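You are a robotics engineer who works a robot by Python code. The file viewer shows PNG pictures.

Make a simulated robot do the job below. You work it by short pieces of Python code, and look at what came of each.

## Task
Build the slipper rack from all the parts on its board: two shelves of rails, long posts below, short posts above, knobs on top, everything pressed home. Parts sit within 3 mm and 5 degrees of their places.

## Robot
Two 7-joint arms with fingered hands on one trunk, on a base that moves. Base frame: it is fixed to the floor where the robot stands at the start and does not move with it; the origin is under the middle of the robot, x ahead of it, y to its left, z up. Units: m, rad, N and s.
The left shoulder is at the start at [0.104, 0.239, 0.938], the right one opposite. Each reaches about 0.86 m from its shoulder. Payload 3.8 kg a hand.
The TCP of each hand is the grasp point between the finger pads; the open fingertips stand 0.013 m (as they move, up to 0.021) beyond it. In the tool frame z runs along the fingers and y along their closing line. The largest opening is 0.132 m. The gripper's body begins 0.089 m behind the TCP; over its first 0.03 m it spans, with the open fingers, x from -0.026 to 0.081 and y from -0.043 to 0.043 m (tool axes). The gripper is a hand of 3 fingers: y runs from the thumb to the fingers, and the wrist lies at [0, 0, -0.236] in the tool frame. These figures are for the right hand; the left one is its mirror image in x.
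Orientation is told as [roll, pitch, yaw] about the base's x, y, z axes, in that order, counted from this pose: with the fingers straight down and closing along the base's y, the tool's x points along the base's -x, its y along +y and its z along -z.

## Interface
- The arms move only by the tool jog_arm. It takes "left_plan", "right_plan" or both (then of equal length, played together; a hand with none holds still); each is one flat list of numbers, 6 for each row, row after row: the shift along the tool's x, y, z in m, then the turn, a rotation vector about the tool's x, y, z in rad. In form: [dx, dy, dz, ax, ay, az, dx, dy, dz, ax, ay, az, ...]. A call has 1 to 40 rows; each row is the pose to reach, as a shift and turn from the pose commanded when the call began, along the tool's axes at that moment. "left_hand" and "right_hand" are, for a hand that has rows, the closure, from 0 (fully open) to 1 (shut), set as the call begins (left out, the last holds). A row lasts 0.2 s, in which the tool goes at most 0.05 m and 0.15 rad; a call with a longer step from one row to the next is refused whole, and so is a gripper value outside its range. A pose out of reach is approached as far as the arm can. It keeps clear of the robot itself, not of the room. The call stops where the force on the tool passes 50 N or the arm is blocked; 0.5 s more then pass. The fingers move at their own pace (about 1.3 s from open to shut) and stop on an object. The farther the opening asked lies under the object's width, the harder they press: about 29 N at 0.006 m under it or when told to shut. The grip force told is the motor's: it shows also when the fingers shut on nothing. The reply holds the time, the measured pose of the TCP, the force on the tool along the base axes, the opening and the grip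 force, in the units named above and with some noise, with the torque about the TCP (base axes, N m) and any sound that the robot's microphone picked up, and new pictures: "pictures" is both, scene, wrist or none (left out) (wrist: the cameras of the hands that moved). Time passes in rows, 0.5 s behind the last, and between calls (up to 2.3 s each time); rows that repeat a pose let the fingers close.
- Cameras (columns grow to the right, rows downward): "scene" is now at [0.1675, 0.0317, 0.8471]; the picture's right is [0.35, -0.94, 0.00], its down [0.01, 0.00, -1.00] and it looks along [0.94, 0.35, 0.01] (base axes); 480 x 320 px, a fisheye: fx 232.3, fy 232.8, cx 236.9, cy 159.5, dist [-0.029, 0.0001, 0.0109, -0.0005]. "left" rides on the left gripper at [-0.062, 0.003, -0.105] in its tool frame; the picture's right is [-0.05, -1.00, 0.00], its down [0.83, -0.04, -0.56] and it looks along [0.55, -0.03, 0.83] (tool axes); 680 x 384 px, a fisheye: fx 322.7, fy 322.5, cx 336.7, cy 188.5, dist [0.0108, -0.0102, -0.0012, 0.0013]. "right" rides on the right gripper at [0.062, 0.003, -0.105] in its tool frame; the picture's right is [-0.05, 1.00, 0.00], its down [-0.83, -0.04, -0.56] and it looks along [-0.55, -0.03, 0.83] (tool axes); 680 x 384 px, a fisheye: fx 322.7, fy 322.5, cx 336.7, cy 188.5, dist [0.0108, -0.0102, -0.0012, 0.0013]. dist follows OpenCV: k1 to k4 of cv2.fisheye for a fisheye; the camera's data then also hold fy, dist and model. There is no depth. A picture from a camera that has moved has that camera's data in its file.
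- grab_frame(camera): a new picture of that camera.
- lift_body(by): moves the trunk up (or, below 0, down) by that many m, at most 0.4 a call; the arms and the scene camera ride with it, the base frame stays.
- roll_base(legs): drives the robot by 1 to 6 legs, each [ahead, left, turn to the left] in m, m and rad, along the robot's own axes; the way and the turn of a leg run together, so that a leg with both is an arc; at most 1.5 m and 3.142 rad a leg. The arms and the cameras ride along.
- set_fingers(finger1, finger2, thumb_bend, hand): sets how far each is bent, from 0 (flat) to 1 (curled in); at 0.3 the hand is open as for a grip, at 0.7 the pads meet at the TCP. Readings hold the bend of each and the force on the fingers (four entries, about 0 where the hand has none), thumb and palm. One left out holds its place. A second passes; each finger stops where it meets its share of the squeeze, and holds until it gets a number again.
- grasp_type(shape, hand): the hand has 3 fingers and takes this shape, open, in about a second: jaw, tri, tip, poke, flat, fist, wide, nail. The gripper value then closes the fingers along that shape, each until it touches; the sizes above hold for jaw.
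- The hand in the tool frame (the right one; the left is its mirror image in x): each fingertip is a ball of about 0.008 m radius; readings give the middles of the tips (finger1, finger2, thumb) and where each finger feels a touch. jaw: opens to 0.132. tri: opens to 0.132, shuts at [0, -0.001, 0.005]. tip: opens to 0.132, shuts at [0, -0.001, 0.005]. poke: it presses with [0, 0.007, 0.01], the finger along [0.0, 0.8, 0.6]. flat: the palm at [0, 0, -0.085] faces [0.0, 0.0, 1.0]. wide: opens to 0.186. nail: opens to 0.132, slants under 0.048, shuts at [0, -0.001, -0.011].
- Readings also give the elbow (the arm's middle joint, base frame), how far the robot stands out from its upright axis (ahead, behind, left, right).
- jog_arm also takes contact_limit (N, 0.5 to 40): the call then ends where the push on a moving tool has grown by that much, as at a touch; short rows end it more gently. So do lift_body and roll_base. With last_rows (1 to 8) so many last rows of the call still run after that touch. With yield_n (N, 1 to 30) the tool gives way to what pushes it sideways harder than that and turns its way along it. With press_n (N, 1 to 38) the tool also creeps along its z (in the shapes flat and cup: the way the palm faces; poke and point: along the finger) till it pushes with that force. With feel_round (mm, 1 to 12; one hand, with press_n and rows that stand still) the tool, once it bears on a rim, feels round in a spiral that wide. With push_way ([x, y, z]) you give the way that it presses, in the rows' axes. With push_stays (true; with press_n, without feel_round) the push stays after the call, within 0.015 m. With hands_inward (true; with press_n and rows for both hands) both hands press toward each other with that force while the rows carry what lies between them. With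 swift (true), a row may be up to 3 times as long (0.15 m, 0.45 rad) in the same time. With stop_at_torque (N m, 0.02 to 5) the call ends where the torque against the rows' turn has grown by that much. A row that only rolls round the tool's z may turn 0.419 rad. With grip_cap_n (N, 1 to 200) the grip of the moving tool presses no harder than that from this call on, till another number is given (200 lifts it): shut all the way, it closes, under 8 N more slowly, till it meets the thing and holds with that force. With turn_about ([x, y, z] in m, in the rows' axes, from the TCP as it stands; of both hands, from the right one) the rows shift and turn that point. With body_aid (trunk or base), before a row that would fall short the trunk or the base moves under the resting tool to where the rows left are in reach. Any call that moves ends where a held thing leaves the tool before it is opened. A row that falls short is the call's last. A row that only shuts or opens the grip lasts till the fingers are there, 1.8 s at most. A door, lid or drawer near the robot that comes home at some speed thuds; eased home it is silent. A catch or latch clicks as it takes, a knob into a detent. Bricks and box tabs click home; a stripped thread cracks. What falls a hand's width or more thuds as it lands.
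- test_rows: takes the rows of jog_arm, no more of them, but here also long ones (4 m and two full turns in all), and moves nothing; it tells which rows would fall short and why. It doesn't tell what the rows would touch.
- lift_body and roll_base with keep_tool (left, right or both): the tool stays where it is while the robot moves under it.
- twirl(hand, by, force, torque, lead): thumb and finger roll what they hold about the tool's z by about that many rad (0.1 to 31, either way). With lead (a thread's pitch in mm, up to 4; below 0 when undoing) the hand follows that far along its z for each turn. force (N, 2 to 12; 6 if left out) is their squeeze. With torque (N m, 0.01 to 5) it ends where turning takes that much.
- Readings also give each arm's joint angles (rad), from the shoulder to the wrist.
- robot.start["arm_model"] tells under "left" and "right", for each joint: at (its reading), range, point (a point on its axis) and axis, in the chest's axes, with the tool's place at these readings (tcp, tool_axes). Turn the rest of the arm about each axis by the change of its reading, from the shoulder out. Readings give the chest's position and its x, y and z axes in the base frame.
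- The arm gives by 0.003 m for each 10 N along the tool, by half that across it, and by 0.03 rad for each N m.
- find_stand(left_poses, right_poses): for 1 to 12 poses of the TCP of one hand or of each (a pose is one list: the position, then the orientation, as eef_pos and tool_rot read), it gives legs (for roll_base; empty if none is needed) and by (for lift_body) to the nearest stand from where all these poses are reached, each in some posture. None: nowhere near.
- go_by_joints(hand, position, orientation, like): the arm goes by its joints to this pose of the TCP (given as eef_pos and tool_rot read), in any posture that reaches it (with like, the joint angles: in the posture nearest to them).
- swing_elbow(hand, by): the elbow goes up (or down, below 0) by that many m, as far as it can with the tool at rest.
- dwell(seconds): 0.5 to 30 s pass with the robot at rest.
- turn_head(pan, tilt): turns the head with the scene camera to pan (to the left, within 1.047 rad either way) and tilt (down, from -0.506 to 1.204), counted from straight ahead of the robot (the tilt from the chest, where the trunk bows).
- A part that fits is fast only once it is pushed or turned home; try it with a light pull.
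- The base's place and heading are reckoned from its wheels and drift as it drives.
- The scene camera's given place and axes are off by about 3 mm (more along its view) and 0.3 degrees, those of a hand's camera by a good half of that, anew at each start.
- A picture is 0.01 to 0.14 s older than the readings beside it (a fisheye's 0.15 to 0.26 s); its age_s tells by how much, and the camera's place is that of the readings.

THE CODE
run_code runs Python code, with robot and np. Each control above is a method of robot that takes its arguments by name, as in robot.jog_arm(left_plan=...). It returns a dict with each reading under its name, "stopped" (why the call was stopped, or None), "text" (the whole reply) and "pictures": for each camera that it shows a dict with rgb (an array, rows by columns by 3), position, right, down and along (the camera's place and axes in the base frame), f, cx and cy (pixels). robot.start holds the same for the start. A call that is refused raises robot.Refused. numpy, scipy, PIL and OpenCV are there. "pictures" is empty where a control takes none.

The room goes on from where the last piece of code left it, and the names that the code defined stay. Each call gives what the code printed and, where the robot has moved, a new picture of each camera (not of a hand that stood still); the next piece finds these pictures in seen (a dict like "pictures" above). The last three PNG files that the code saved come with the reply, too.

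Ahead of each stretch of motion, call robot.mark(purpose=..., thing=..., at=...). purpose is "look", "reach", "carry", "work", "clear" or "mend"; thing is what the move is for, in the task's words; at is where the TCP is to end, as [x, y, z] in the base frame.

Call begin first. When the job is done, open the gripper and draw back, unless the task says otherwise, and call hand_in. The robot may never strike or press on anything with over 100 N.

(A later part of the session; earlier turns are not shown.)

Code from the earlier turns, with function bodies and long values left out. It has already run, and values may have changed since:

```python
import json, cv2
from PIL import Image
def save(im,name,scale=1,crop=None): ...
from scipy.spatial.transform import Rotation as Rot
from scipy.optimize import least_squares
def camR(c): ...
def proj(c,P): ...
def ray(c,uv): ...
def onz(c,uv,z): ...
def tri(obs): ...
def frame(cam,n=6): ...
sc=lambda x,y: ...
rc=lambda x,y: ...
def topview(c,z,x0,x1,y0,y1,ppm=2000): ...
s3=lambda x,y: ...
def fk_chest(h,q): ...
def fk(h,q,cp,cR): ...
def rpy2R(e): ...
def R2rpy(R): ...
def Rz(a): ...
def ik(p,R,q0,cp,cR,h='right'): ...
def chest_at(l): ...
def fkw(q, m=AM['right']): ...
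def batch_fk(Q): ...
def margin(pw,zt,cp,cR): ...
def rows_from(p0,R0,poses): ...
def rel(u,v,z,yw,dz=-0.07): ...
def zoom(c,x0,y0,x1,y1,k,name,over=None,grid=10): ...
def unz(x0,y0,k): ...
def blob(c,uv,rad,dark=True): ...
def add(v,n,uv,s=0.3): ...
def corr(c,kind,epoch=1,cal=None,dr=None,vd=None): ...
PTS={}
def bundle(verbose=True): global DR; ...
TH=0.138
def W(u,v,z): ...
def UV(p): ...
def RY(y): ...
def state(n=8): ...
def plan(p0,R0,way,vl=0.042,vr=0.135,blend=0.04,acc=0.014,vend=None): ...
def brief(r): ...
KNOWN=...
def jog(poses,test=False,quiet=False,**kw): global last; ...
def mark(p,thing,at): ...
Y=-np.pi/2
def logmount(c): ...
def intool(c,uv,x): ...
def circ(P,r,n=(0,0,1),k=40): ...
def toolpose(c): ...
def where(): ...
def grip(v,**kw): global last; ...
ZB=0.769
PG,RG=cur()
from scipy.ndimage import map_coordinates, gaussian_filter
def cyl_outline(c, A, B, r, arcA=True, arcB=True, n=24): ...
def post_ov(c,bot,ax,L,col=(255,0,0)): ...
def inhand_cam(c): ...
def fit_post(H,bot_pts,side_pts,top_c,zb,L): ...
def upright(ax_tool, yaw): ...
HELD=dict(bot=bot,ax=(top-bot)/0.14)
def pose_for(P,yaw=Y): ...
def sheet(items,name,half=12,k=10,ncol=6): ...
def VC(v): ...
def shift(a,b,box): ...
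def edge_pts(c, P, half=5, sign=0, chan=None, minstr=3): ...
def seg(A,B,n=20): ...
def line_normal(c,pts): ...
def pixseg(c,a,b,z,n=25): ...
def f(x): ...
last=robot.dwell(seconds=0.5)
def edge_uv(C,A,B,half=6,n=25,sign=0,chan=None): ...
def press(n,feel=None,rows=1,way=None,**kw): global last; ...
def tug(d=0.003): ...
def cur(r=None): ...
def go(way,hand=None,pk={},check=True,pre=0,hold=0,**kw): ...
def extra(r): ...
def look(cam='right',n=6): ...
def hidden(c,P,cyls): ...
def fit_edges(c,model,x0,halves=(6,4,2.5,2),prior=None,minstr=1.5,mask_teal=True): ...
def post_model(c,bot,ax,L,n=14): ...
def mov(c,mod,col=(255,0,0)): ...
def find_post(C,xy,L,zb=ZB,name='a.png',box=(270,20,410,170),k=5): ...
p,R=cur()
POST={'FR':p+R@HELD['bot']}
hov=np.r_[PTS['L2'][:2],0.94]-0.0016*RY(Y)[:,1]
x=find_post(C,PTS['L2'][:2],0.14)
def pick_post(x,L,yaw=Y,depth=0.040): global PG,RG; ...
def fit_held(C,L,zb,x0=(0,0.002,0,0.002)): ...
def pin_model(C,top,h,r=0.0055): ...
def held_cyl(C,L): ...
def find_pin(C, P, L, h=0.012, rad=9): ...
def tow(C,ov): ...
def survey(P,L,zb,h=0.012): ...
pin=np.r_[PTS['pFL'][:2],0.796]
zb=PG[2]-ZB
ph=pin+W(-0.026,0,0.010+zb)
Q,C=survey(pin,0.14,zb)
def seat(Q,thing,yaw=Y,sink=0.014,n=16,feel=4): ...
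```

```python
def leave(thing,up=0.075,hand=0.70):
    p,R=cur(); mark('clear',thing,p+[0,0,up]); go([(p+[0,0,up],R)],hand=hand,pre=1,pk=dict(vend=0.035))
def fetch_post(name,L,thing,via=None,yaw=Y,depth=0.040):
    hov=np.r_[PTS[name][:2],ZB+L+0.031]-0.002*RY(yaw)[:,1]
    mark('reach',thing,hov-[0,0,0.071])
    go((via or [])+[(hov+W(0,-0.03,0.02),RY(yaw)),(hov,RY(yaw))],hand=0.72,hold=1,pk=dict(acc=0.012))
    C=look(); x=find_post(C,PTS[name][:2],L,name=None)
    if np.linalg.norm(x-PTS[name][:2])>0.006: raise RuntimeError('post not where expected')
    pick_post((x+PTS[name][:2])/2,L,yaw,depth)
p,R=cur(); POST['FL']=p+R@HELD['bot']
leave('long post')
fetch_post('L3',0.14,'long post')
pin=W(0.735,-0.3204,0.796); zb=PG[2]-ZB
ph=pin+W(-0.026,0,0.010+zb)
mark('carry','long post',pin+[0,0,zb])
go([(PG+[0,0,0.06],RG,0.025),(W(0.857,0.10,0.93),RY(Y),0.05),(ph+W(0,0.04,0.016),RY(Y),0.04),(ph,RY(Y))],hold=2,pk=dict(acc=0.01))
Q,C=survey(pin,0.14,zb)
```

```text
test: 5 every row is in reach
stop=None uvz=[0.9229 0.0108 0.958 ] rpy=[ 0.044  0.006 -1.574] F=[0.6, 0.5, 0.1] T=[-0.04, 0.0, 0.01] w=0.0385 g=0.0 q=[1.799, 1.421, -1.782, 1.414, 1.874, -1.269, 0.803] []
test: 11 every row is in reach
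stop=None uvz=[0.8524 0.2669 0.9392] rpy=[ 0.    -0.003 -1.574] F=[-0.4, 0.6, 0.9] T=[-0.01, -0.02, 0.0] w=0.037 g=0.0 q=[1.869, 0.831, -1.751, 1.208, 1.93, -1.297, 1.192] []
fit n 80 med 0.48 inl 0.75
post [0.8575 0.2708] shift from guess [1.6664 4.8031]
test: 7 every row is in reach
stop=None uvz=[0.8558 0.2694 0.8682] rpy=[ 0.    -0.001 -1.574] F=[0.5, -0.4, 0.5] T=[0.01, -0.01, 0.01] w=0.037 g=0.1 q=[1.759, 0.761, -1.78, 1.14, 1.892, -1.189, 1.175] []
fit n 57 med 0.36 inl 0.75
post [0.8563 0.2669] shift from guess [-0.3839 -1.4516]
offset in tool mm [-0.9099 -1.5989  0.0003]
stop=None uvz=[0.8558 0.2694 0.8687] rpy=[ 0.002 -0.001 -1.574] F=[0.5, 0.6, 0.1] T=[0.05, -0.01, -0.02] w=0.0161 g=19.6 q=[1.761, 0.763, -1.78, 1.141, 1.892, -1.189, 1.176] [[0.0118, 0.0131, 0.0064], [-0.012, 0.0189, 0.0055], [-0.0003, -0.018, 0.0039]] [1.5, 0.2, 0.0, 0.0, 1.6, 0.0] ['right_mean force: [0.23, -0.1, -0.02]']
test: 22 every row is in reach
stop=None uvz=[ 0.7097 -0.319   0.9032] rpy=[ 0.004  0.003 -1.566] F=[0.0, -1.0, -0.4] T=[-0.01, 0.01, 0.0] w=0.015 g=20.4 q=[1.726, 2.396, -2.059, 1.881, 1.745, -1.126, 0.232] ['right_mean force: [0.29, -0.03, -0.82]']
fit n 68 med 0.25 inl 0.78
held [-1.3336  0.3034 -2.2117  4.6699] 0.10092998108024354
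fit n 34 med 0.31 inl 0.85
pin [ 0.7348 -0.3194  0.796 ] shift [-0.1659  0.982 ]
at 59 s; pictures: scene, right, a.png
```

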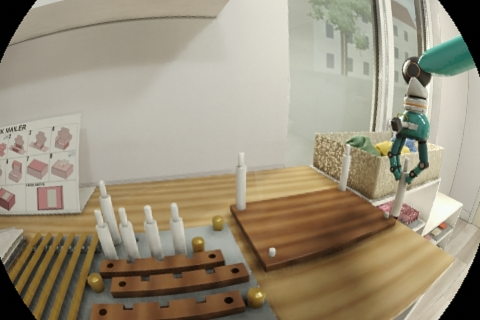

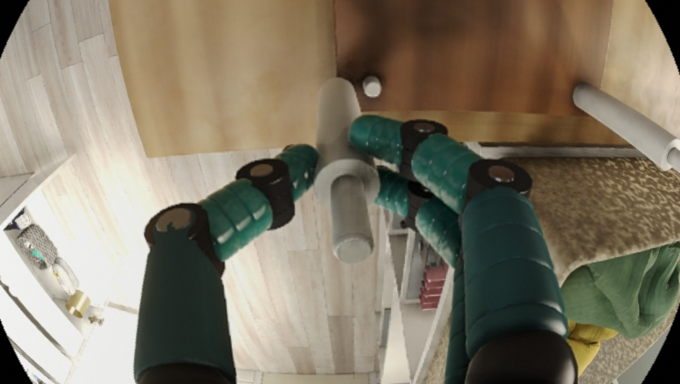

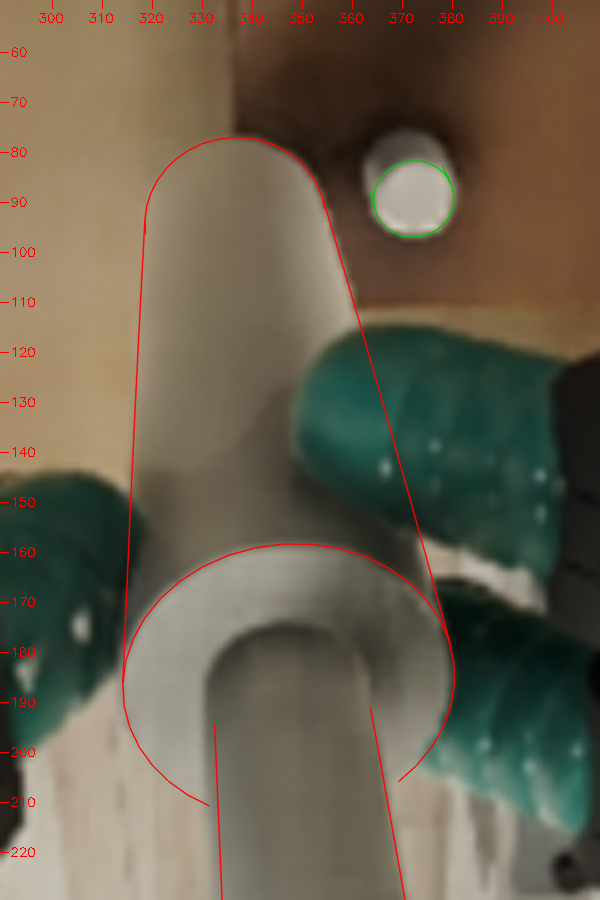

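```python
assert seat(Q,'long post'); r=tug(0.004); assert r['right_mean force'][2]<-1.5
p,R=cur(); POST['NR']=p+R@HELD['bot']
leave('long post')
def fetch_post(name,L,thing,via=None,yaw=Y,depth=0.040):
    hov=np.r_[PTS[name][:2],ZB+L+0.031]-0.002*RY(yaw)[:,1]
    mark('reach',thing,hov-[0,0,0.071])
    go((via or [])+[(hov+W(0,-0.03,0.02),RY(yaw)),(hov,RY(yaw))],hand=0.72,hold=1,pk=dict(acc=0.012,vend=0.007))
    C=look(); x=find_post(C,PTS[name][:2],L,name=None)
    if np.linalg.norm(x-PTS[name][:2])>0.006: raise RuntimeError('post not where expected')
    pick_post((x+PTS[name][:2])/2,L,yaw,depth)
PTS['L4']=W(0.8565,0.3135,0.909)
fetch_post('L4',0.14,'long post')
pin=W(0.735,0.0112,0.796); zb=PG[2]-ZB
ph=pin+W(-0.026,0,0.010+zb)
mark('carry','long post',pin+[0,0,zb])
go([(PG+[0,0,0.06],RG,0.025),(W(0.85,0.11,0.93),RY(Y),0.04),(ph+W(0.02,0.02,0.02),RY(Y),0.03),(ph,RY(Y))],pre=1,hold=2,pk=dict(acc=0.01))
Q,C=survey(pin,0.14,zb)
```

```text
test: 4 every row is in reach
stop=None uvz=[ 0.7334 -0.3172  0.9007] rpy=[ 0.032 -0.004 -1.575] F=[0.6, 0.3, -0.6] T=[0.02, 0.02, 0.0] w=0.015 g=20.3 q=[1.733, 2.342, -2.075, 1.84, 1.744, -1.082, 0.255] []
bottom off mm [2.118  0.1111 3.4623]
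3.8 s stop=stopped in row 1 (right hand): it sank and bears again, or is held from two sides; the commanded pose is now the measured one uvz=[ 0.7312 -0.3158  0.8804] rpy=[ 0.021 -0.002 -1.57 ] F=[-1.7, 0.7, 4.5] T=[0.0, 0.0, 0.0] w=0.0163 g=28.7 q=[1.719, 2.3, -2.133, 1.822, 1.759, -1.016, 0.246] ['right_mean force: [-0.5, -0.11, 4.75]', 'the right tool went since the first touch: [-0.0019, 0.0003, -0.0144]', 'heard: snap']
settled uvz=[ 0.731  -0.3164  0.8813] rpy=[ 0.0206 -0.002  -1.5693]
bottom now [ 0.7334 -0.318   0.7804]
stop=None uvz=[ 0.7345 -0.3171  0.8811] rpy=[ 0.023  0.001 -1.569] F=[0.3, 1.5, -5.9] T=[0.01, -0.04, 0.03] w=0.0159 g=28.6 q=[1.719, 2.302, -2.129, 1.817, 1.763, -1.018, 0.241] ['right_mean force: [-0.84, 1.79, -5.33]']
rose 2.9029166591421074e-05
test: 5 every row is in reach
stop=None uvz=[ 0.7301 -0.315   0.9594] rpy=[ 0.021 -0.002 -1.571] F=[0.5, 0.4, -0.5] T=[0.01, 0.01, 0.04] w=0.0403 g=0.0 q=[1.719, 2.403, -1.876, 1.85, 1.789, -1.283, 0.236] []
test: 21 every row is in reach
stop=None uvz=[0.8578 0.3113 0.9386] rpy=[ 0.004 -0.002 -1.572] F=[0.4, 0.0, -0.4] T=[0.01, 0.0, -0.02] w=0.036 g=0.1 q=[1.806, 0.67, -1.613, 0.979, 1.854, -1.395, 1.155] []
fit n 86 med 0.39 inl 0.76
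post [0.8583 0.3165] shift from guess [1.7826 3.0068]
test: 7 every row is in reach
stop=None uvz=[0.8561 0.315  0.8696] rpy=[ 0.006 -0.001 -1.572] F=[0.6, -0.4, -0.8] T=[-0.01, -0.01, 0.02] w=0.036 g=0.0 q=[1.712, 0.611, -1.644, 0.932, 1.819, -1.29, 1.147] []
fit n 82 med 0.65 inl 0.61
post [0.8568 0.3145] shift from guess [-0.5763 -0.507 ]
offset in tool mm [ 0.0871 -1.0894  0.0033]
stop=None uvz=[0.8564 0.3149 0.8699] rpy=[ 0.006 -0.001 -1.572] F=[0.8, -0.7, -0.4] T=[0.0, 0.01, 0.02] w=0.013 g=25.4 q=[1.712, 0.611, -1.644, 0.932, 1.819, -1.29, 1.148] [[0.0115, 0.0123, 0.0058], [-0.0121, 0.0142, 0.0062], [0.0001, -0.0185, 0.0036]] [2.8, 4.1, 0.0, 0.1, 7.1, 0.0] ['right_mean force: [-0.08, -0.06, 0.19]']
test: 18 every row is in reach
stop=None uvz=[0.7111 0.0118 0.9059] rpy=[-0.003  0.001 -1.572] F=[0.6, 0.0, 0.2] T=[-0.03, 0.01, -0.01] w=0.0137 g=29.3 q=[1.686, 1.695, -1.738, 2.278, 1.587, -1.155, 1.412] ['right_mean force: [0.33, -0.08, -0.52]']
fit n 69 med 0.24 inl 0.83
held [ 1.3727 -2.5088 -0.6867  4.7897] 0.10139199529428677
fit n 32 med 0.23 inl 0.97
pin [0.7348 0.0095 0.796 ] shift [-0.184  -1.6593]
at 79 s; pictures: scene, right, a.png
```

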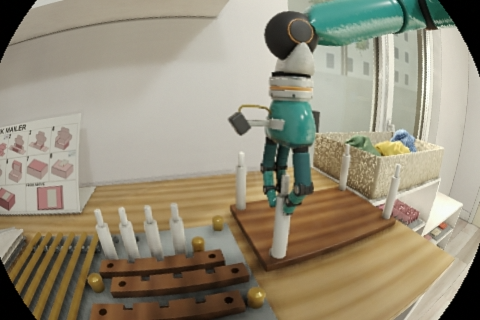

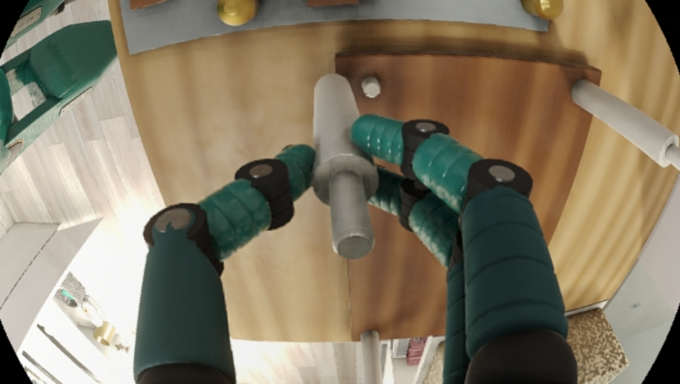

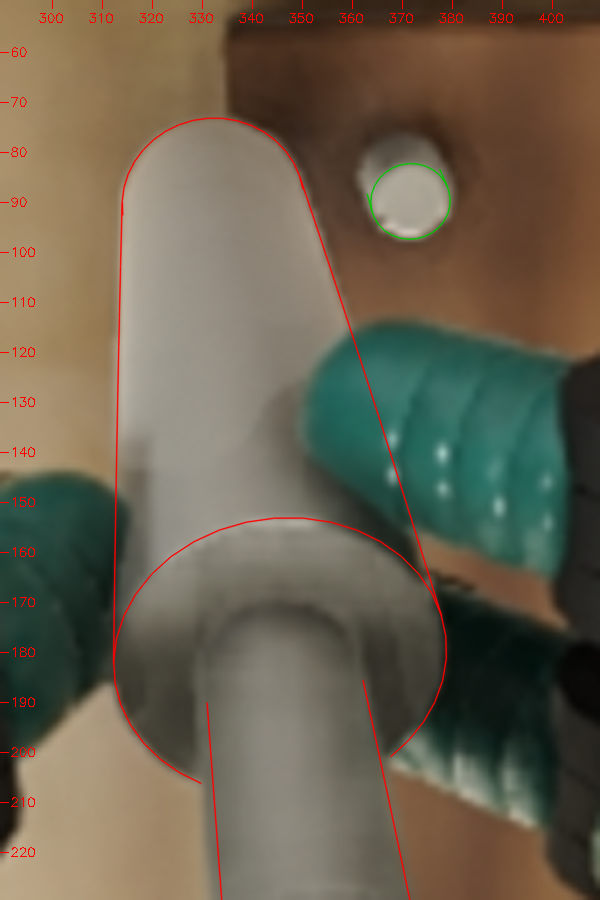

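```python
assert seat(Q,'long post'); r=tug(0.004)
p,R=cur(); POST['NL']=p+R@HELD['bot']
for k in POST: print(k,UV(POST[k]))
Sx=look('scene'); zoom(Sx,80,140,420,320,4.3,'a.png')
```

```text
test: 4 every row is in reach
stop=None uvz=[0.731  0.0113 0.9   ] rpy=[ 0.052 -0.015 -1.572] F=[0.6, -0.1, -0.8] T=[-0.01, 0.01, 0.02] w=0.0137 g=28.5 q=[1.674, 1.672, -1.738, 2.246, 1.522, -1.155, 1.429] []
bottom off mm [-1.422   0.5346  2.9297]
3.1 s stop=stopped in row 1 (right hand): it sank and bears again, or is held from two sides; the commanded pose is now the measured one uvz=[0.7334 0.012  0.8821] rpy=[ 0.058 -0.017 -1.574] F=[-0.3, -0.3, 1.5] T=[0.01, 0.07, 0.03] w=0.0138 g=28.9 q=[1.627, 1.648, -1.747, 2.234, 1.471, -1.117, 1.45] ['right_mean force: [0.86, -0.58, 3.99]', 'the right tool went since the first touch: [0.0012, -0.0006, -0.0008]', 'heard: snap']
settled uvz=[0.7329 0.0112 0.8823] rpy=[ 0.0558 -0.016  -1.5729]
bottom now [0.736  0.011  0.7809]
stop=None uvz=[0.7323 0.0113 0.8835] rpy=[ 0.058 -0.017 -1.574] F=[0.8, -0.6, -6.5] T=[0.0, 0.03, 0.0] w=0.0133 g=28.8 q=[1.628, 1.648, -1.744, 2.232, 1.477, -1.121, 1.447] ['right_mean force: [0.25, -0.49, -6.82]']
rose 0.0016525889462906118
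FR [ 0.9227 -0.319   0.7814]
FL [0.9254 0.0111 0.7816]
NR [ 0.7357 -0.3189  0.7804]
NL [0.7363 0.0107 0.7826]
at 84 s; pictures: scene, right, a.png
```

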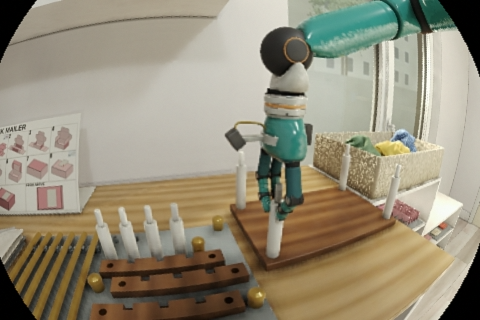

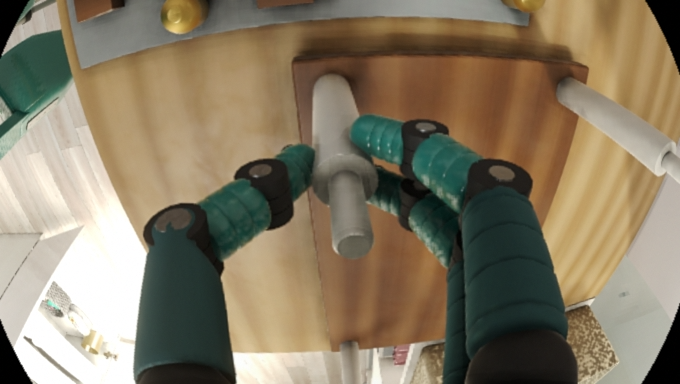

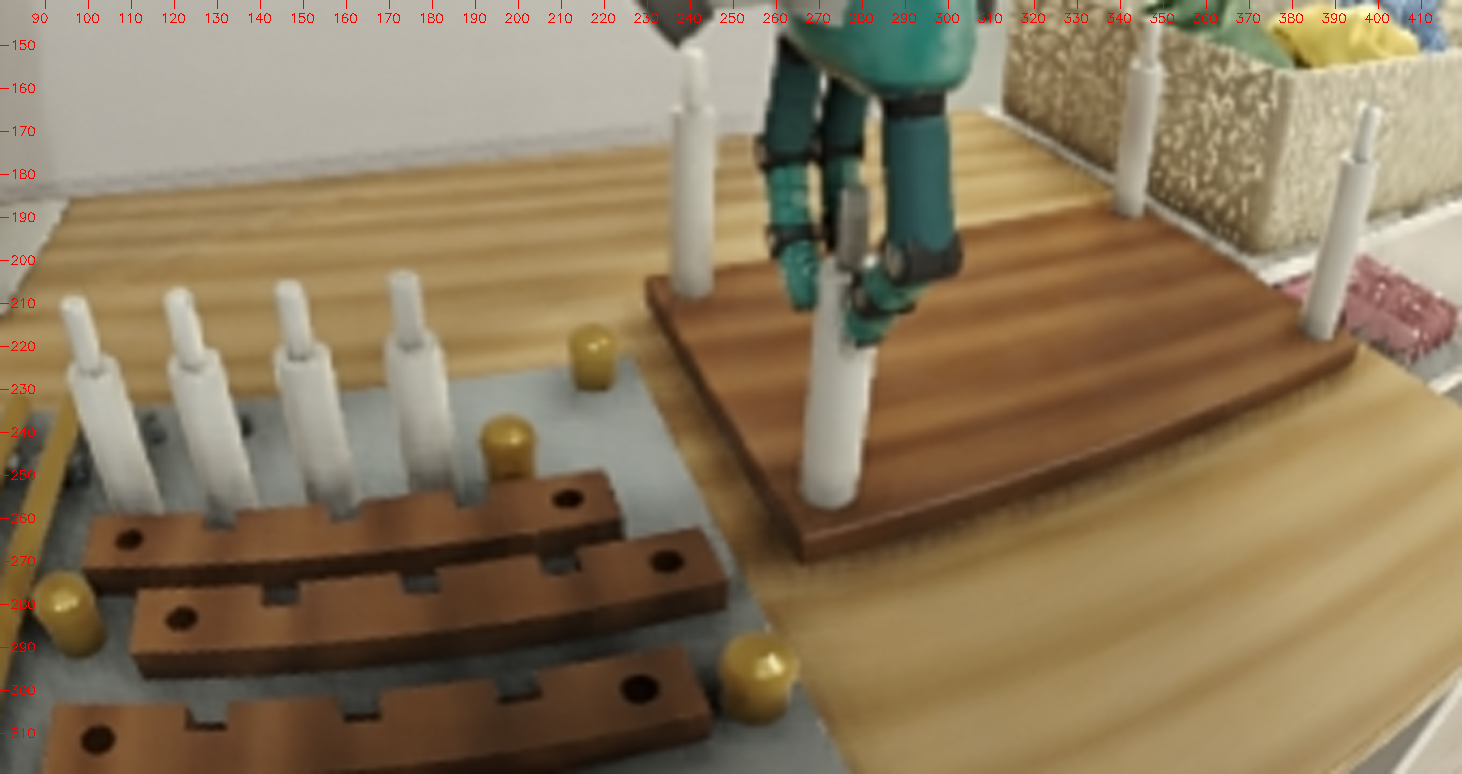

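```python
def topuv(c,z,u0,u1,v0,v1,ppm=3000,name=None,grid=0.01,over=None):
    us=np.arange(u1,u0,-1/ppm); vs=np.arange(v1,v0,-1/ppm)
    U,V=np.meshgrid(us,vs,indexing='ij'); P=np.stack([U.ravel(),V.ravel(),np.full(U.size,z)],1)@Rz(TH).T
    uv=proj(c,P).astype(np.float32); im=cv2.remap(c['rgb'],uv[:,0].reshape(U.shape),uv[:,1].reshape(U.shape),cv2.INTER_CUBIC).copy()
    if grid:
        for u in np.arange(np.ceil(u0/grid),u1/grid)*grid:
            y=int(round((u1-u)*ppm)); cv2.line(im,(0,y),(8,y),(255,0,0),1); cv2.putText(im,f'{u:.2f}',(10,y+4),0,0.38,(255,0,0),1)
        for v in np.arange(np.ceil(v0/grid),v1/grid)*grid:
            x=int(round((v1-v)*ppm)); cv2.line(im,(x,0),(x,8),(255,0,0),1); cv2.putText(im,f'{v*100:.0f}',(x-8,20),0,0.38,(255,0,0),1)
    if name: Image.fromarray(im).save(name)
    return im
BAR=dict(L=0.113,w=0.018,t=0.018,np=0.052,nw=0.0075,nd=0.010,hr=0.0065)
def bar_curves(B=BAR):
    # bar frame: x along it, y toward the notch side, z up, origin in the middle of the top face
    L,w,q,a,d=B['L'],B['w'],B['np'],B['nw'],B['nd']; cv_={}
    cv_['back']=seg([-L+.004,-w,0],[L-.004,-w,0],30)
    for i,(x0,x1) in enumerate([(-L,-q-a),(-q+a,-a),(a,q-a),(q+a,L)]): cv_[f'front{i}']=seg([x0+.003,w,0],[x1-.003,w,0],8)
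    for s in(-1,1):
        cv_[f'end{s}']=seg([s*L,-w+.003,0],[s*L,w-.003,0],7); cv_[f'hole{s}']=circ([s*0.095,0,0],B['hr'],k=25)
    for i,x in enumerate((-q,0,q)):
        cv_[f'nb{i}']=seg([x-a+.002,w-d,0],[x+a-.002,w-d,0],4)
        for s in(-1,1): cv_[f'ns{i}{s}']=seg([x+s*a,w-d+.002,0],[x+s*a,w-.002,0],3)
    return cv_
def bar_model(T,B=BAR):
    o,R=T; return [(o+P@R.T,0,None) for P in bar_curves(B).values()],[]
def bar_on_board(u,v,yaw,z=0.787): return W(u,v,z),Rz(TH+yaw)
C=VC('R2'); keys=['L','w','np','nw','nd','hr']
def m(x):
    B=dict(BAR); B.update(dict(zip(keys,x[:6]))); cv_=[]
    for i in range(3): cv_+=bar_model(bar_on_board(*x[6+3*i:9+3*i]),B)[0]
    return cv_,[]
x0=[BAR[k] for k in keys]+[0.6503,0.2107,-np.pi/2,0.710,0.1834,-np.pi/2,0.7571,0.212,-np.pi/2]
x=fit_edges(C,m,x0,halves=(2,1.5,1.2)); print(x)
C=VC('S2'); x2=fit_edges(C,m,x,halves=(2,1.5,1.2)); print(x2)
zoom(C,90,240,260,320,8,'a.png',mov(C,m(x2)))
C=VC('R3'); zoom(C,40,0,270,190,6,'b.png',mov(C,m(x2)))
```

```text
fit n 455 med 0.11 inl 0.99
[ 0.1143  0.0167  0.0549  0.0072  0.0126  0.0058  0.6504  0.211  -1.5669  0.71    0.1839 -1.5676  0.7572  0.2124 -1.5689]
fit n 424 med 0.15 inl 1.0
[ 0.1139  0.0171  0.0546  0.0074  0.0132  0.0061  0.6493  0.2104 -1.5665  0.709   0.1838 -1.5655  0.7564  0.2123 -1.5701]
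at 84 s; pictures: a.png, b.png
```

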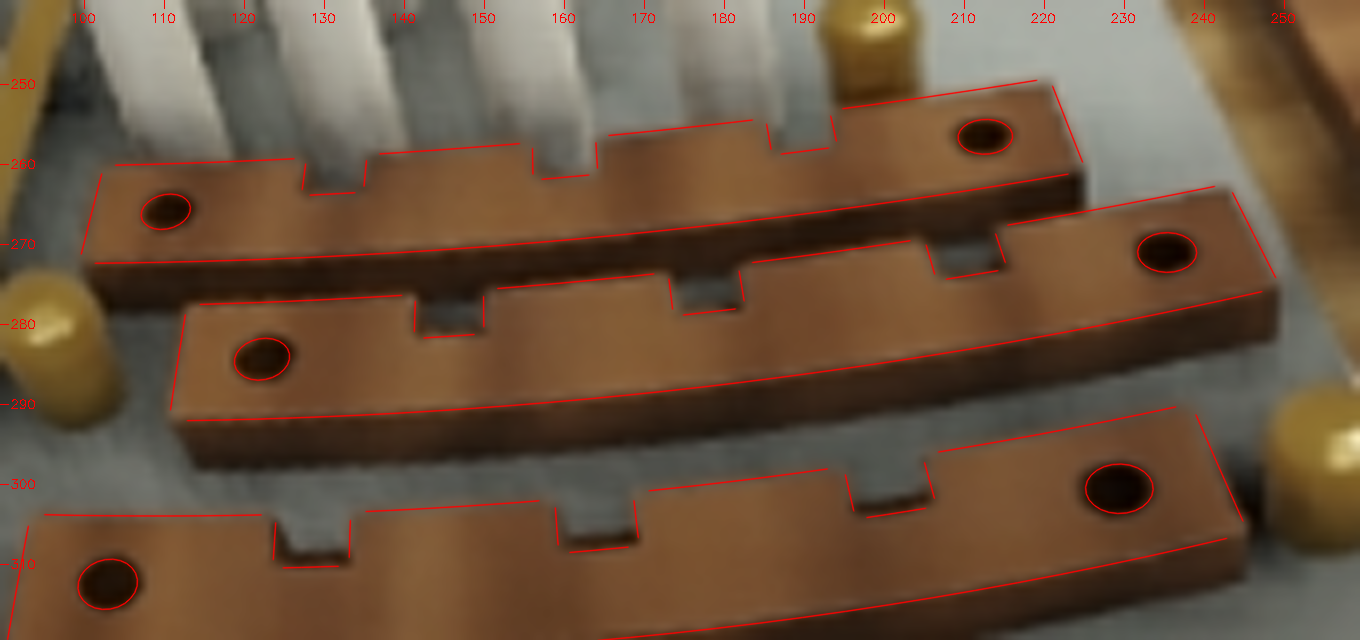

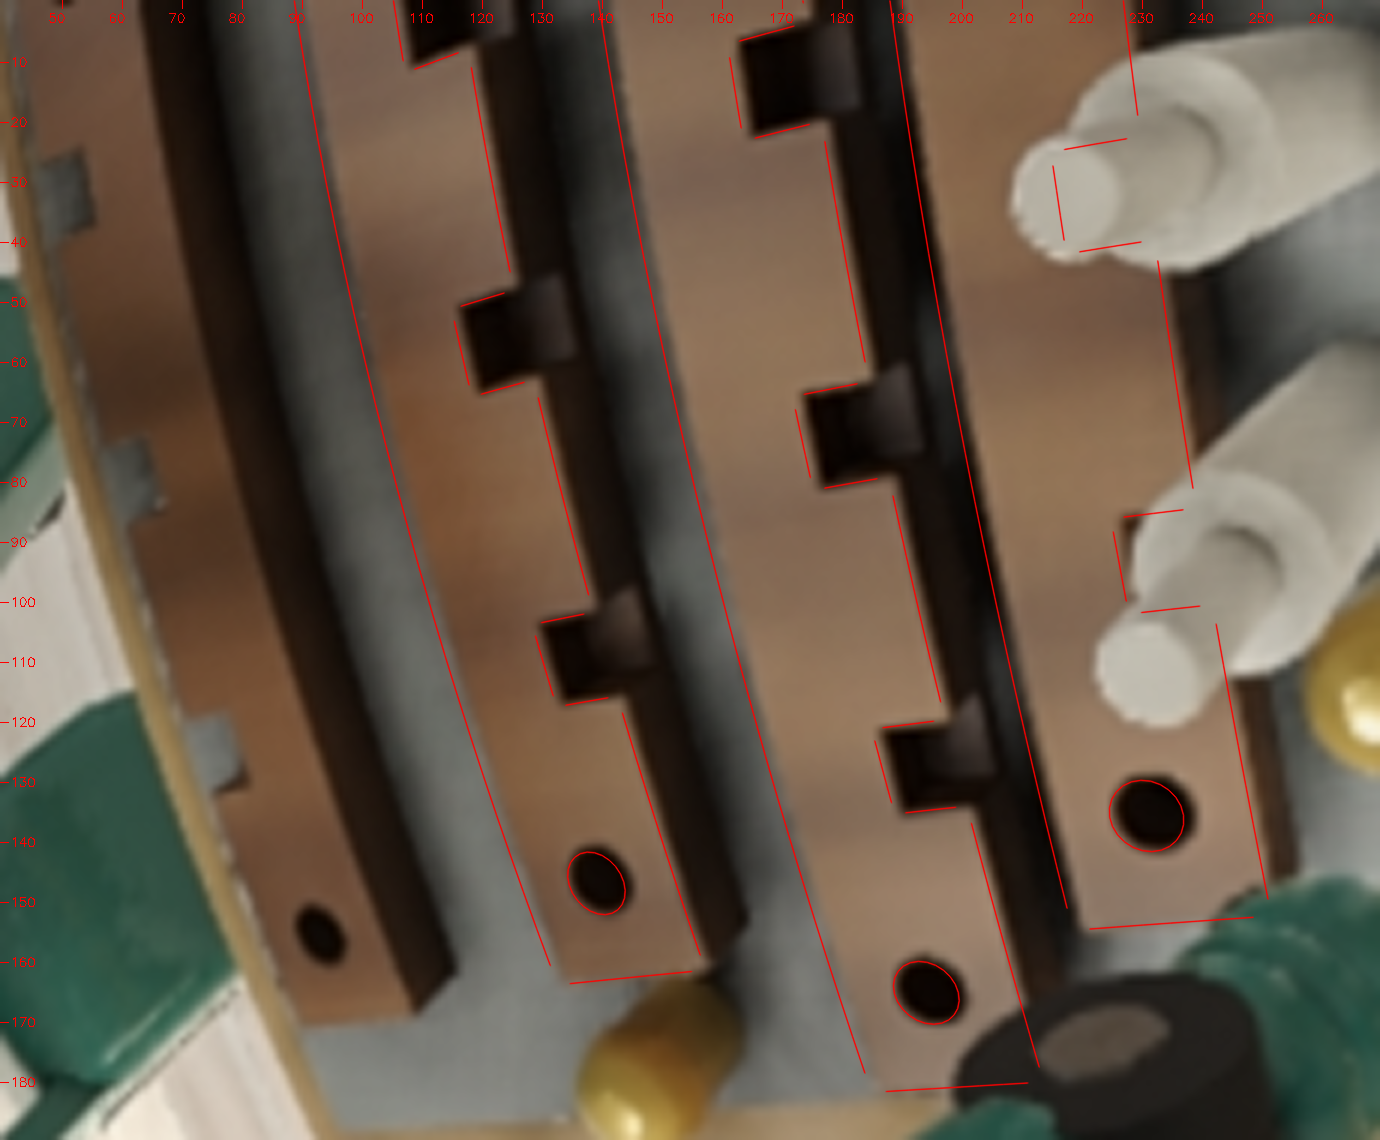

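```python
BAR.update(L=0.114,w=0.017,np=0.055,nw=0.0073,nd=0.0128,hr=0.0061)
BARS={1:(0.5773,0.2071,np.pi/2-0.004),2:(0.6502,0.2108,-np.pi/2+0.004),3:(0.7098,0.1838,-np.pi/2+0.004),4:(0.7570,0.2123,-np.pi/2+0.002)}
leave('long post',up=0.07)
hov=W(0.5773,0.223,0.825)
mark('reach','side bar',W(0.5773,0.223,0.785))
go([(W(0.66,0.15,0.93),RY(Y),0.06),(hov+W(0.005,-0.005,0.03),RY(Y),0.03),(hov,RY(Y))],hand=0.60,hold=1,pk=dict(acc=0.012,vend=0.007))
def find_bar(C,x0,name='a.png',box=(200,0,480,290),k=3):
    m=lambda x:bar_model(bar_on_board(x[0],x[1],x[2],x[3]))
    x=fit_edges(C,m,[*x0[:3],0.787],halves=(8,5,3,2),prior=[.02,.02,.1,.002]); print('bar',x,x[:3]-x0[:3])
    if name: zoom(C,*box,k,name,mov(C,m(x)))
    return x
C=look(); x=find_bar(C,BARS[1])
```

```text
test: 5 every row is in reach
stop=None uvz=[0.7328 0.0114 0.9551] rpy=[ 0.058 -0.017 -1.573] F=[0.2, 0.2, -0.6] T=[-0.02, -0.02, 0.02] w=0.0403 g=0.0 q=[1.744, 1.735, -1.632, 2.26, 1.649, -1.288, 1.379] []
test: 14 every row is in reach
stop=None uvz=[0.5767 0.2235 0.8251] rpy=[-0.001  0.003 -1.573] F=[0.0, -0.4, 1.1] T=[0.06, -0.02, -0.02] w=0.0526 g=0.1 q=[1.655, 0.827, -1.702, 2.187, 1.328, -1.183, 2.26] []
fit n 112 med 0.4 inl 0.86
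bar [0.578  0.2079 1.5619 0.7844] [ 0.0007  0.0008 -0.0049]
at 90 s; pictures: scene, right, a.png
```

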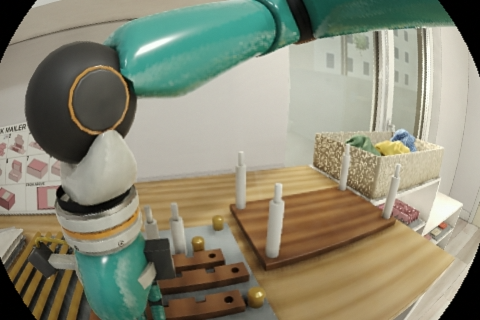

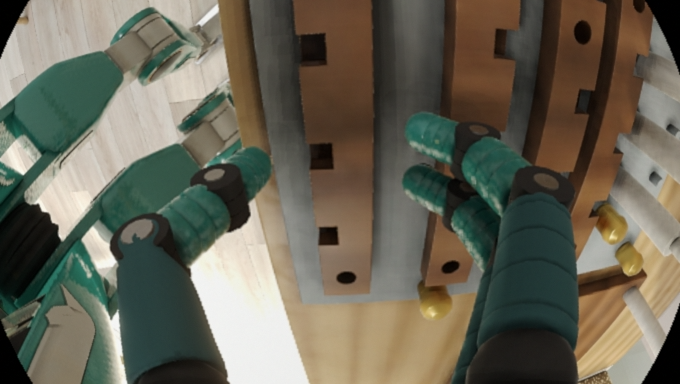

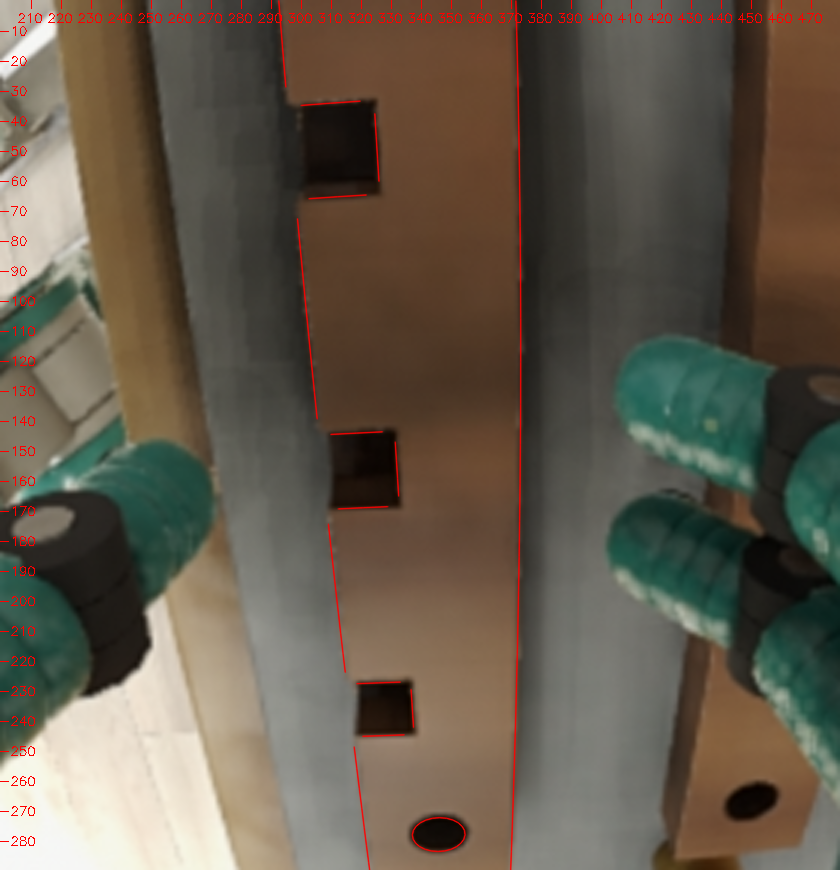

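```python
def bar_grasp(x,off,yaw0,dy=0.0):
    yaw=yaw0+((x[2]-yaw0)%np.pi-np.pi/2); Rg=RY(yaw)
    return W(x[0],x[1],(x[3]+0.787)/2-0.003)+off*Rg[:,0]+(0.0005+dy)*Rg[:,1],Rg
g,Rg=bar_grasp(x,0.016,Y); print(UV(g),R2rpy(Rg)[2]-TH)
go([(g+[0,0,0.02],Rg,0.01),(g,Rg)],pk=dict(vl=0.02,acc=0.008))
grip(1.0); PG,RG=cur()
To=bar_on_board(*x); HB=(RG.T@(To[0]-PG),RG.T@To[1]); print(HB[0])
ZS=0.781+0.110; ZT=0.781+0.140
hov=W(0.8305-0.016-0.032,0.011+0.036,ZT+0.010+0.018-0.003)
mark('carry','side bar',W(0.8145,0.011,ZS+0.015))
go([(PG+W(0.005,0,0.07),RG,0.04),(W(0.66,0.19,0.96),RY(Y+0.25),0.06),(hov+W(-0.02,0.025,0.012),RY(-0.15),0.03),(hov,RY(0))],pre=1,hold=2,pk=dict(acc=0.01))
def fit_heldbar(C,B=BAR):
    global HB
    H=C['H']; o0,R0=HB
    m=lambda x:bar_model((o0+x[:3],Rot.from_rotvec(x[3:]).as_matrix()@R0))
    x=fit_edges(H,m,np.zeros(6),halves=(9,6,4,2.5,2),prior=[.005,.005,.004,.05,.05,.05]); HB=(o0+x[:3],Rot.from_rotvec(x[3:]).as_matrix()@R0); print('held bar',HB[0],'change',x*1000)
    return mov(H,m(x))
C=look(); ov=tow(C,fit_heldbar(C))
PXY={'NL':(0.7355,0.011),'FL':(0.9255,0.011),'NR':(0.7355,-0.319),'FR':(0.9255,-0.319)}
for k in PXY: ov+=mov(C,post_model(C,W(*PXY[k],0.781),[0,0,1],0.14),(0,200,0))
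zoom(C,0,0,680,384,2.3,'a.png',ov,grid=0)
```

```text
[0.562  0.2085 0.7827] -0.008909001506274272
test: 15 every row is in reach
stop=None uvz=[0.5626 0.2114 0.7978] rpy=[-0.006 -0.014 -0.001] F=[1.7, 0.0, 46.8] T=[-0.55, -0.26, -0.17] w=0.0542 g=0.1 q=[1.735, 0.754, -1.901, 2.199, 1.251, -1.042, 0.813] []
stop=None uvz=[0.5627 0.2116 0.7982] rpy=[-0.006 -0.016 -0.001] F=[1.3, 0.1, 45.5] T=[-0.52, -0.3, -0.12] w=0.0501 g=0.1 q=[1.737, 0.754, -1.901, 2.199, 1.251, -1.044, 0.815] [[0.0122, 0.0255, 0.0053], [-0.012, 0.0319, 0.0042], [0.0003, -0.0359, 0.0028]] [0.1, 18.5, 0.0, 0.1, 27.1, 0.0] ['right_mean force: [2.03, -0.26, 46.2]']
[-0.015  -0.003   0.0144]
test: 29 every row is in reach
stop=None uvz=[0.7837 0.0431 0.9239] rpy=[ 0.006  0.018 -0.008] F=[1.0, -0.5, 0.2] T=[0.0, 0.02, 0.0] w=0.0002 g=29.5 q=[1.826, 1.55, -1.813, 1.977, 1.752, -1.183, -0.332] ['right_mean force: [0.27, -0.18, -0.09]']
fit n 51 med 0.46 inl 0.75
held bar [-0.0144 -0.0003  0.0137] change [  0.519    2.6598  -0.6672  39.6517 -49.2428  59.6711]
at 100 s; pictures: scene, right, a.png
```

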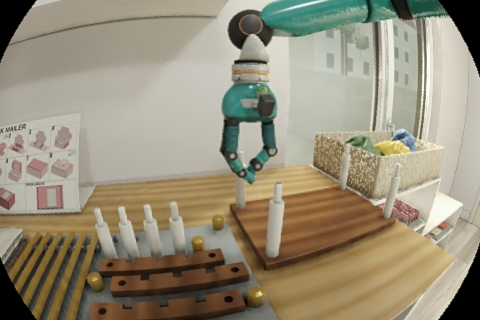

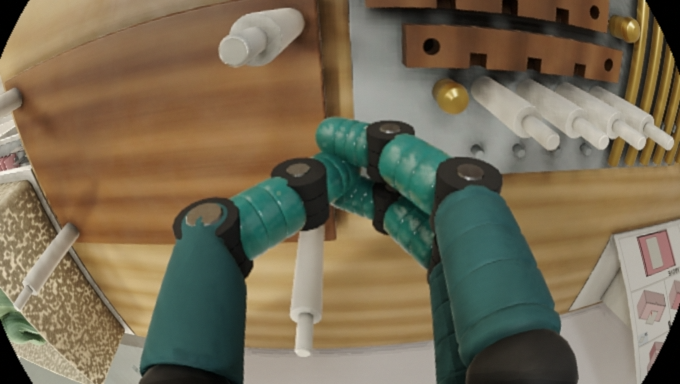

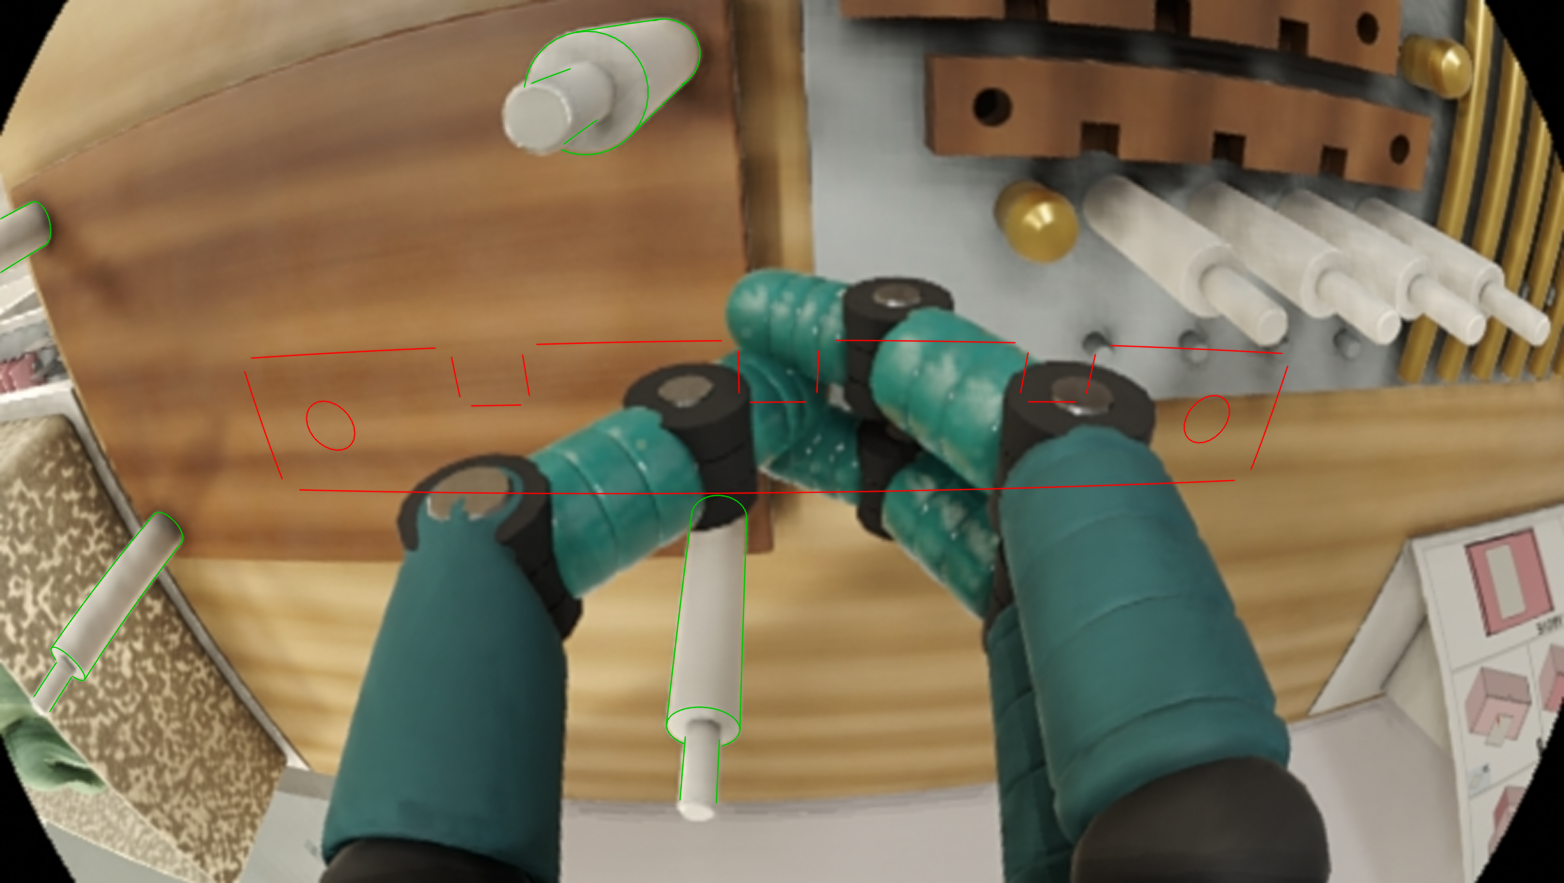

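```python
def bar_grasp(x,off,yaw0,dy=0.0):
    yaw=yaw0+((x[2]-yaw0+np.pi/2)%np.pi-np.pi/2); assert abs(yaw-yaw0)<0.3; Rg=RY(yaw)
    return W(x[0],x[1],(x[3]+0.787)/2-0.003)+off*Rg[:,0]+(0.0005+dy)*Rg[:,1],Rg
def go(way,hand=None,pk={},check=True,pre=0,hold=0,fmax=8,**kw):
    p0,R0=cur(); ps=plan(p0,R0,way,**pk); ps=[(p0,R0)]*pre+ps+[ps[-1]]*hold
    if check and not jog(ps,test=True): raise RuntimeError('not in reach')
    if hand is not None: kw['right_hand']=hand
    r=jog(ps,**kw)
    if 'contact_limit' not in kw and (r['stopped'] or np.linalg.norm(r['right_wrist_force'])>fmax): raise RuntimeError('unexpected contact')
    return r
def grip(v,w=None,**kw):
    global last
    last=robot.jog_arm(right_plan=[0.]*6,right_hand=v,**kw); print(brief(last),last['right_fingertips'],last['right_finger forces'],extra(last))
    if w and not w[0]<=last['right_width']<=w[1]: raise RuntimeError('unexpected grip width')
    return last
hov=W(0.5773,0.223,0.825)
mark('mend','side bar',W(0.5773,0.223,0.785))
p,R=cur()
go([(W(0.74,0.09,0.95),RY(-0.3),0.04),(W(0.64,0.18,0.92),RY(Y+0.3),0.06),(hov+W(0.005,-0.005,0.03),RY(Y),0.03),(hov,RY(Y))],hand=0.60,hold=1,pk=dict(acc=0.012,vend=0.007))
C=look(); x=find_bar(C,BARS[1]); g,Rg=bar_grasp(x,0.016,Y); print(UV(g),R2rpy(Rg)[2]-TH)
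```

```text
test: 19 every row is in reach
stop=None uvz=[0.5763 0.2221 0.824 ] rpy=[ 0.005 -0.005 -1.566] F=[0.0, 0.1, -0.1] T=[-0.05, -0.01, -0.01] w=0.0526 g=0.1 q=[1.766, 0.796, -1.838, 2.182, 1.354, -1.07, 2.286] []
fit n 112 med 0.4 inl 0.79
bar [0.5783 0.2075 1.564  0.7868] [ 0.001   0.0004 -0.0028]
[0.5789 0.2235 0.7839] -1.577581241810825
at 104 s; pictures: scene, right, a.png
```

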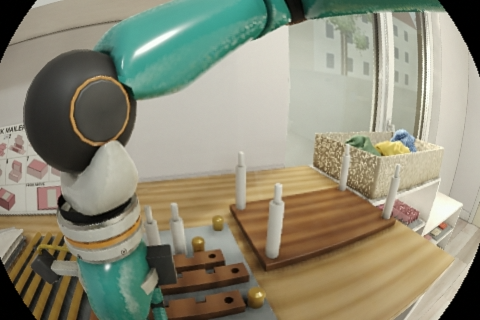

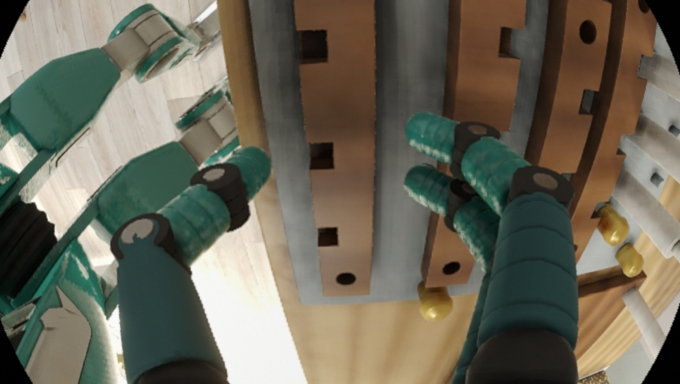

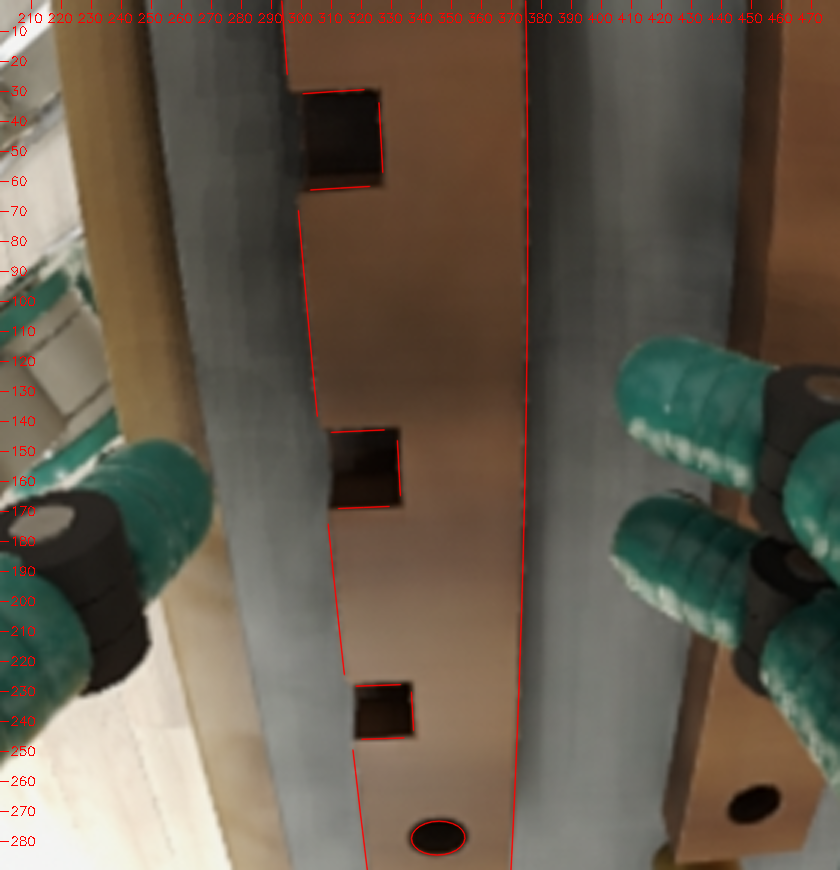

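```python
mark('reach','side bar',g)
go([(g+[0,0,0.02],Rg,0.01),(g,Rg)],pk=dict(vl=0.02,acc=0.008))
grip(1.0,(0.028,0.04)); PG,RG=cur()
To=bar_on_board(*x); HB=(RG.T@(To[0]-PG),RG.T@To[1]); print(HB[0])
hov=W(0.8305-0.016-0.032,0.011+0.036,ZT+0.010+0.018-0.003)
mark('carry','side bar',W(0.8145,0.011,ZS+0.015))
go([(PG+W(0.005,0,0.07),RG,0.04),(W(0.66,0.19,0.96),RY(Y+0.25),0.06),(hov+W(-0.02,0.025,0.012),RY(-0.15),0.03),(hov,RY(0))],pre=1,hold=2,pk=dict(acc=0.01))
C=look(); ov=tow(C,fit_heldbar(C))
for k in PXY: ov+=mov(C,post_model(C,W(*PXY[k],0.781),[0,0,1],0.14),(0,200,0))
zoom(C,0,0,680,384,2.3,'a.png',ov,grid=0)
```

```text
test: 5 every row is in reach
stop=None uvz=[0.5778 0.2249 0.7848] rpy=[-0.003  0.002 -1.584] F=[0.4, -0.4, -0.2] T=[-0.01, 0.01, 0.0] w=0.0526 g=0.1 q=[1.691, 0.75, -1.88, 2.11, 1.272, -1.023, 2.302] []
stop=None uvz=[0.5778 0.2249 0.7847] rpy=[-0.003  0.004 -1.582] F=[0.6, 0.2, -0.5] T=[0.0, 0.01, -0.02] w=0.0301 g=29.6 q=[1.691, 0.75, -1.88, 2.11, 1.272, -1.023, 2.302] [[0.012, 0.0222, 0.0052], [-0.0123, 0.0232, 0.006], [0.0004, -0.0232, 0.0046]] [10.2, 9.4, 0.0, 0.1, 19.6, 0.1] ['right_mean force: [0.11, 0.05, 0.16]']
[-0.0166  0.0003 -0.0023]
test: 22 every row is in reach
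stop=None uvz=[0.7822 0.0469 0.9458] rpy=[-0.001  0.002 -0.004] F=[-0.2, 0.3, -0.7] T=[-0.02, 0.03, -0.01] w=0.0298 g=29.6 q=[1.784, 1.557, -1.702, 1.988, 1.745, -1.262, -0.311] ['right_mean force: [0.09, -0.02, -1.08]']
fit n 106 med 0.25 inl 0.92
held bar [-0.0164  0.0013 -0.0017] change [  0.2446   0.997    0.6161  31.9754 -13.6346  -2.3335]
at 111 s; pictures: scene, right, a.png
```

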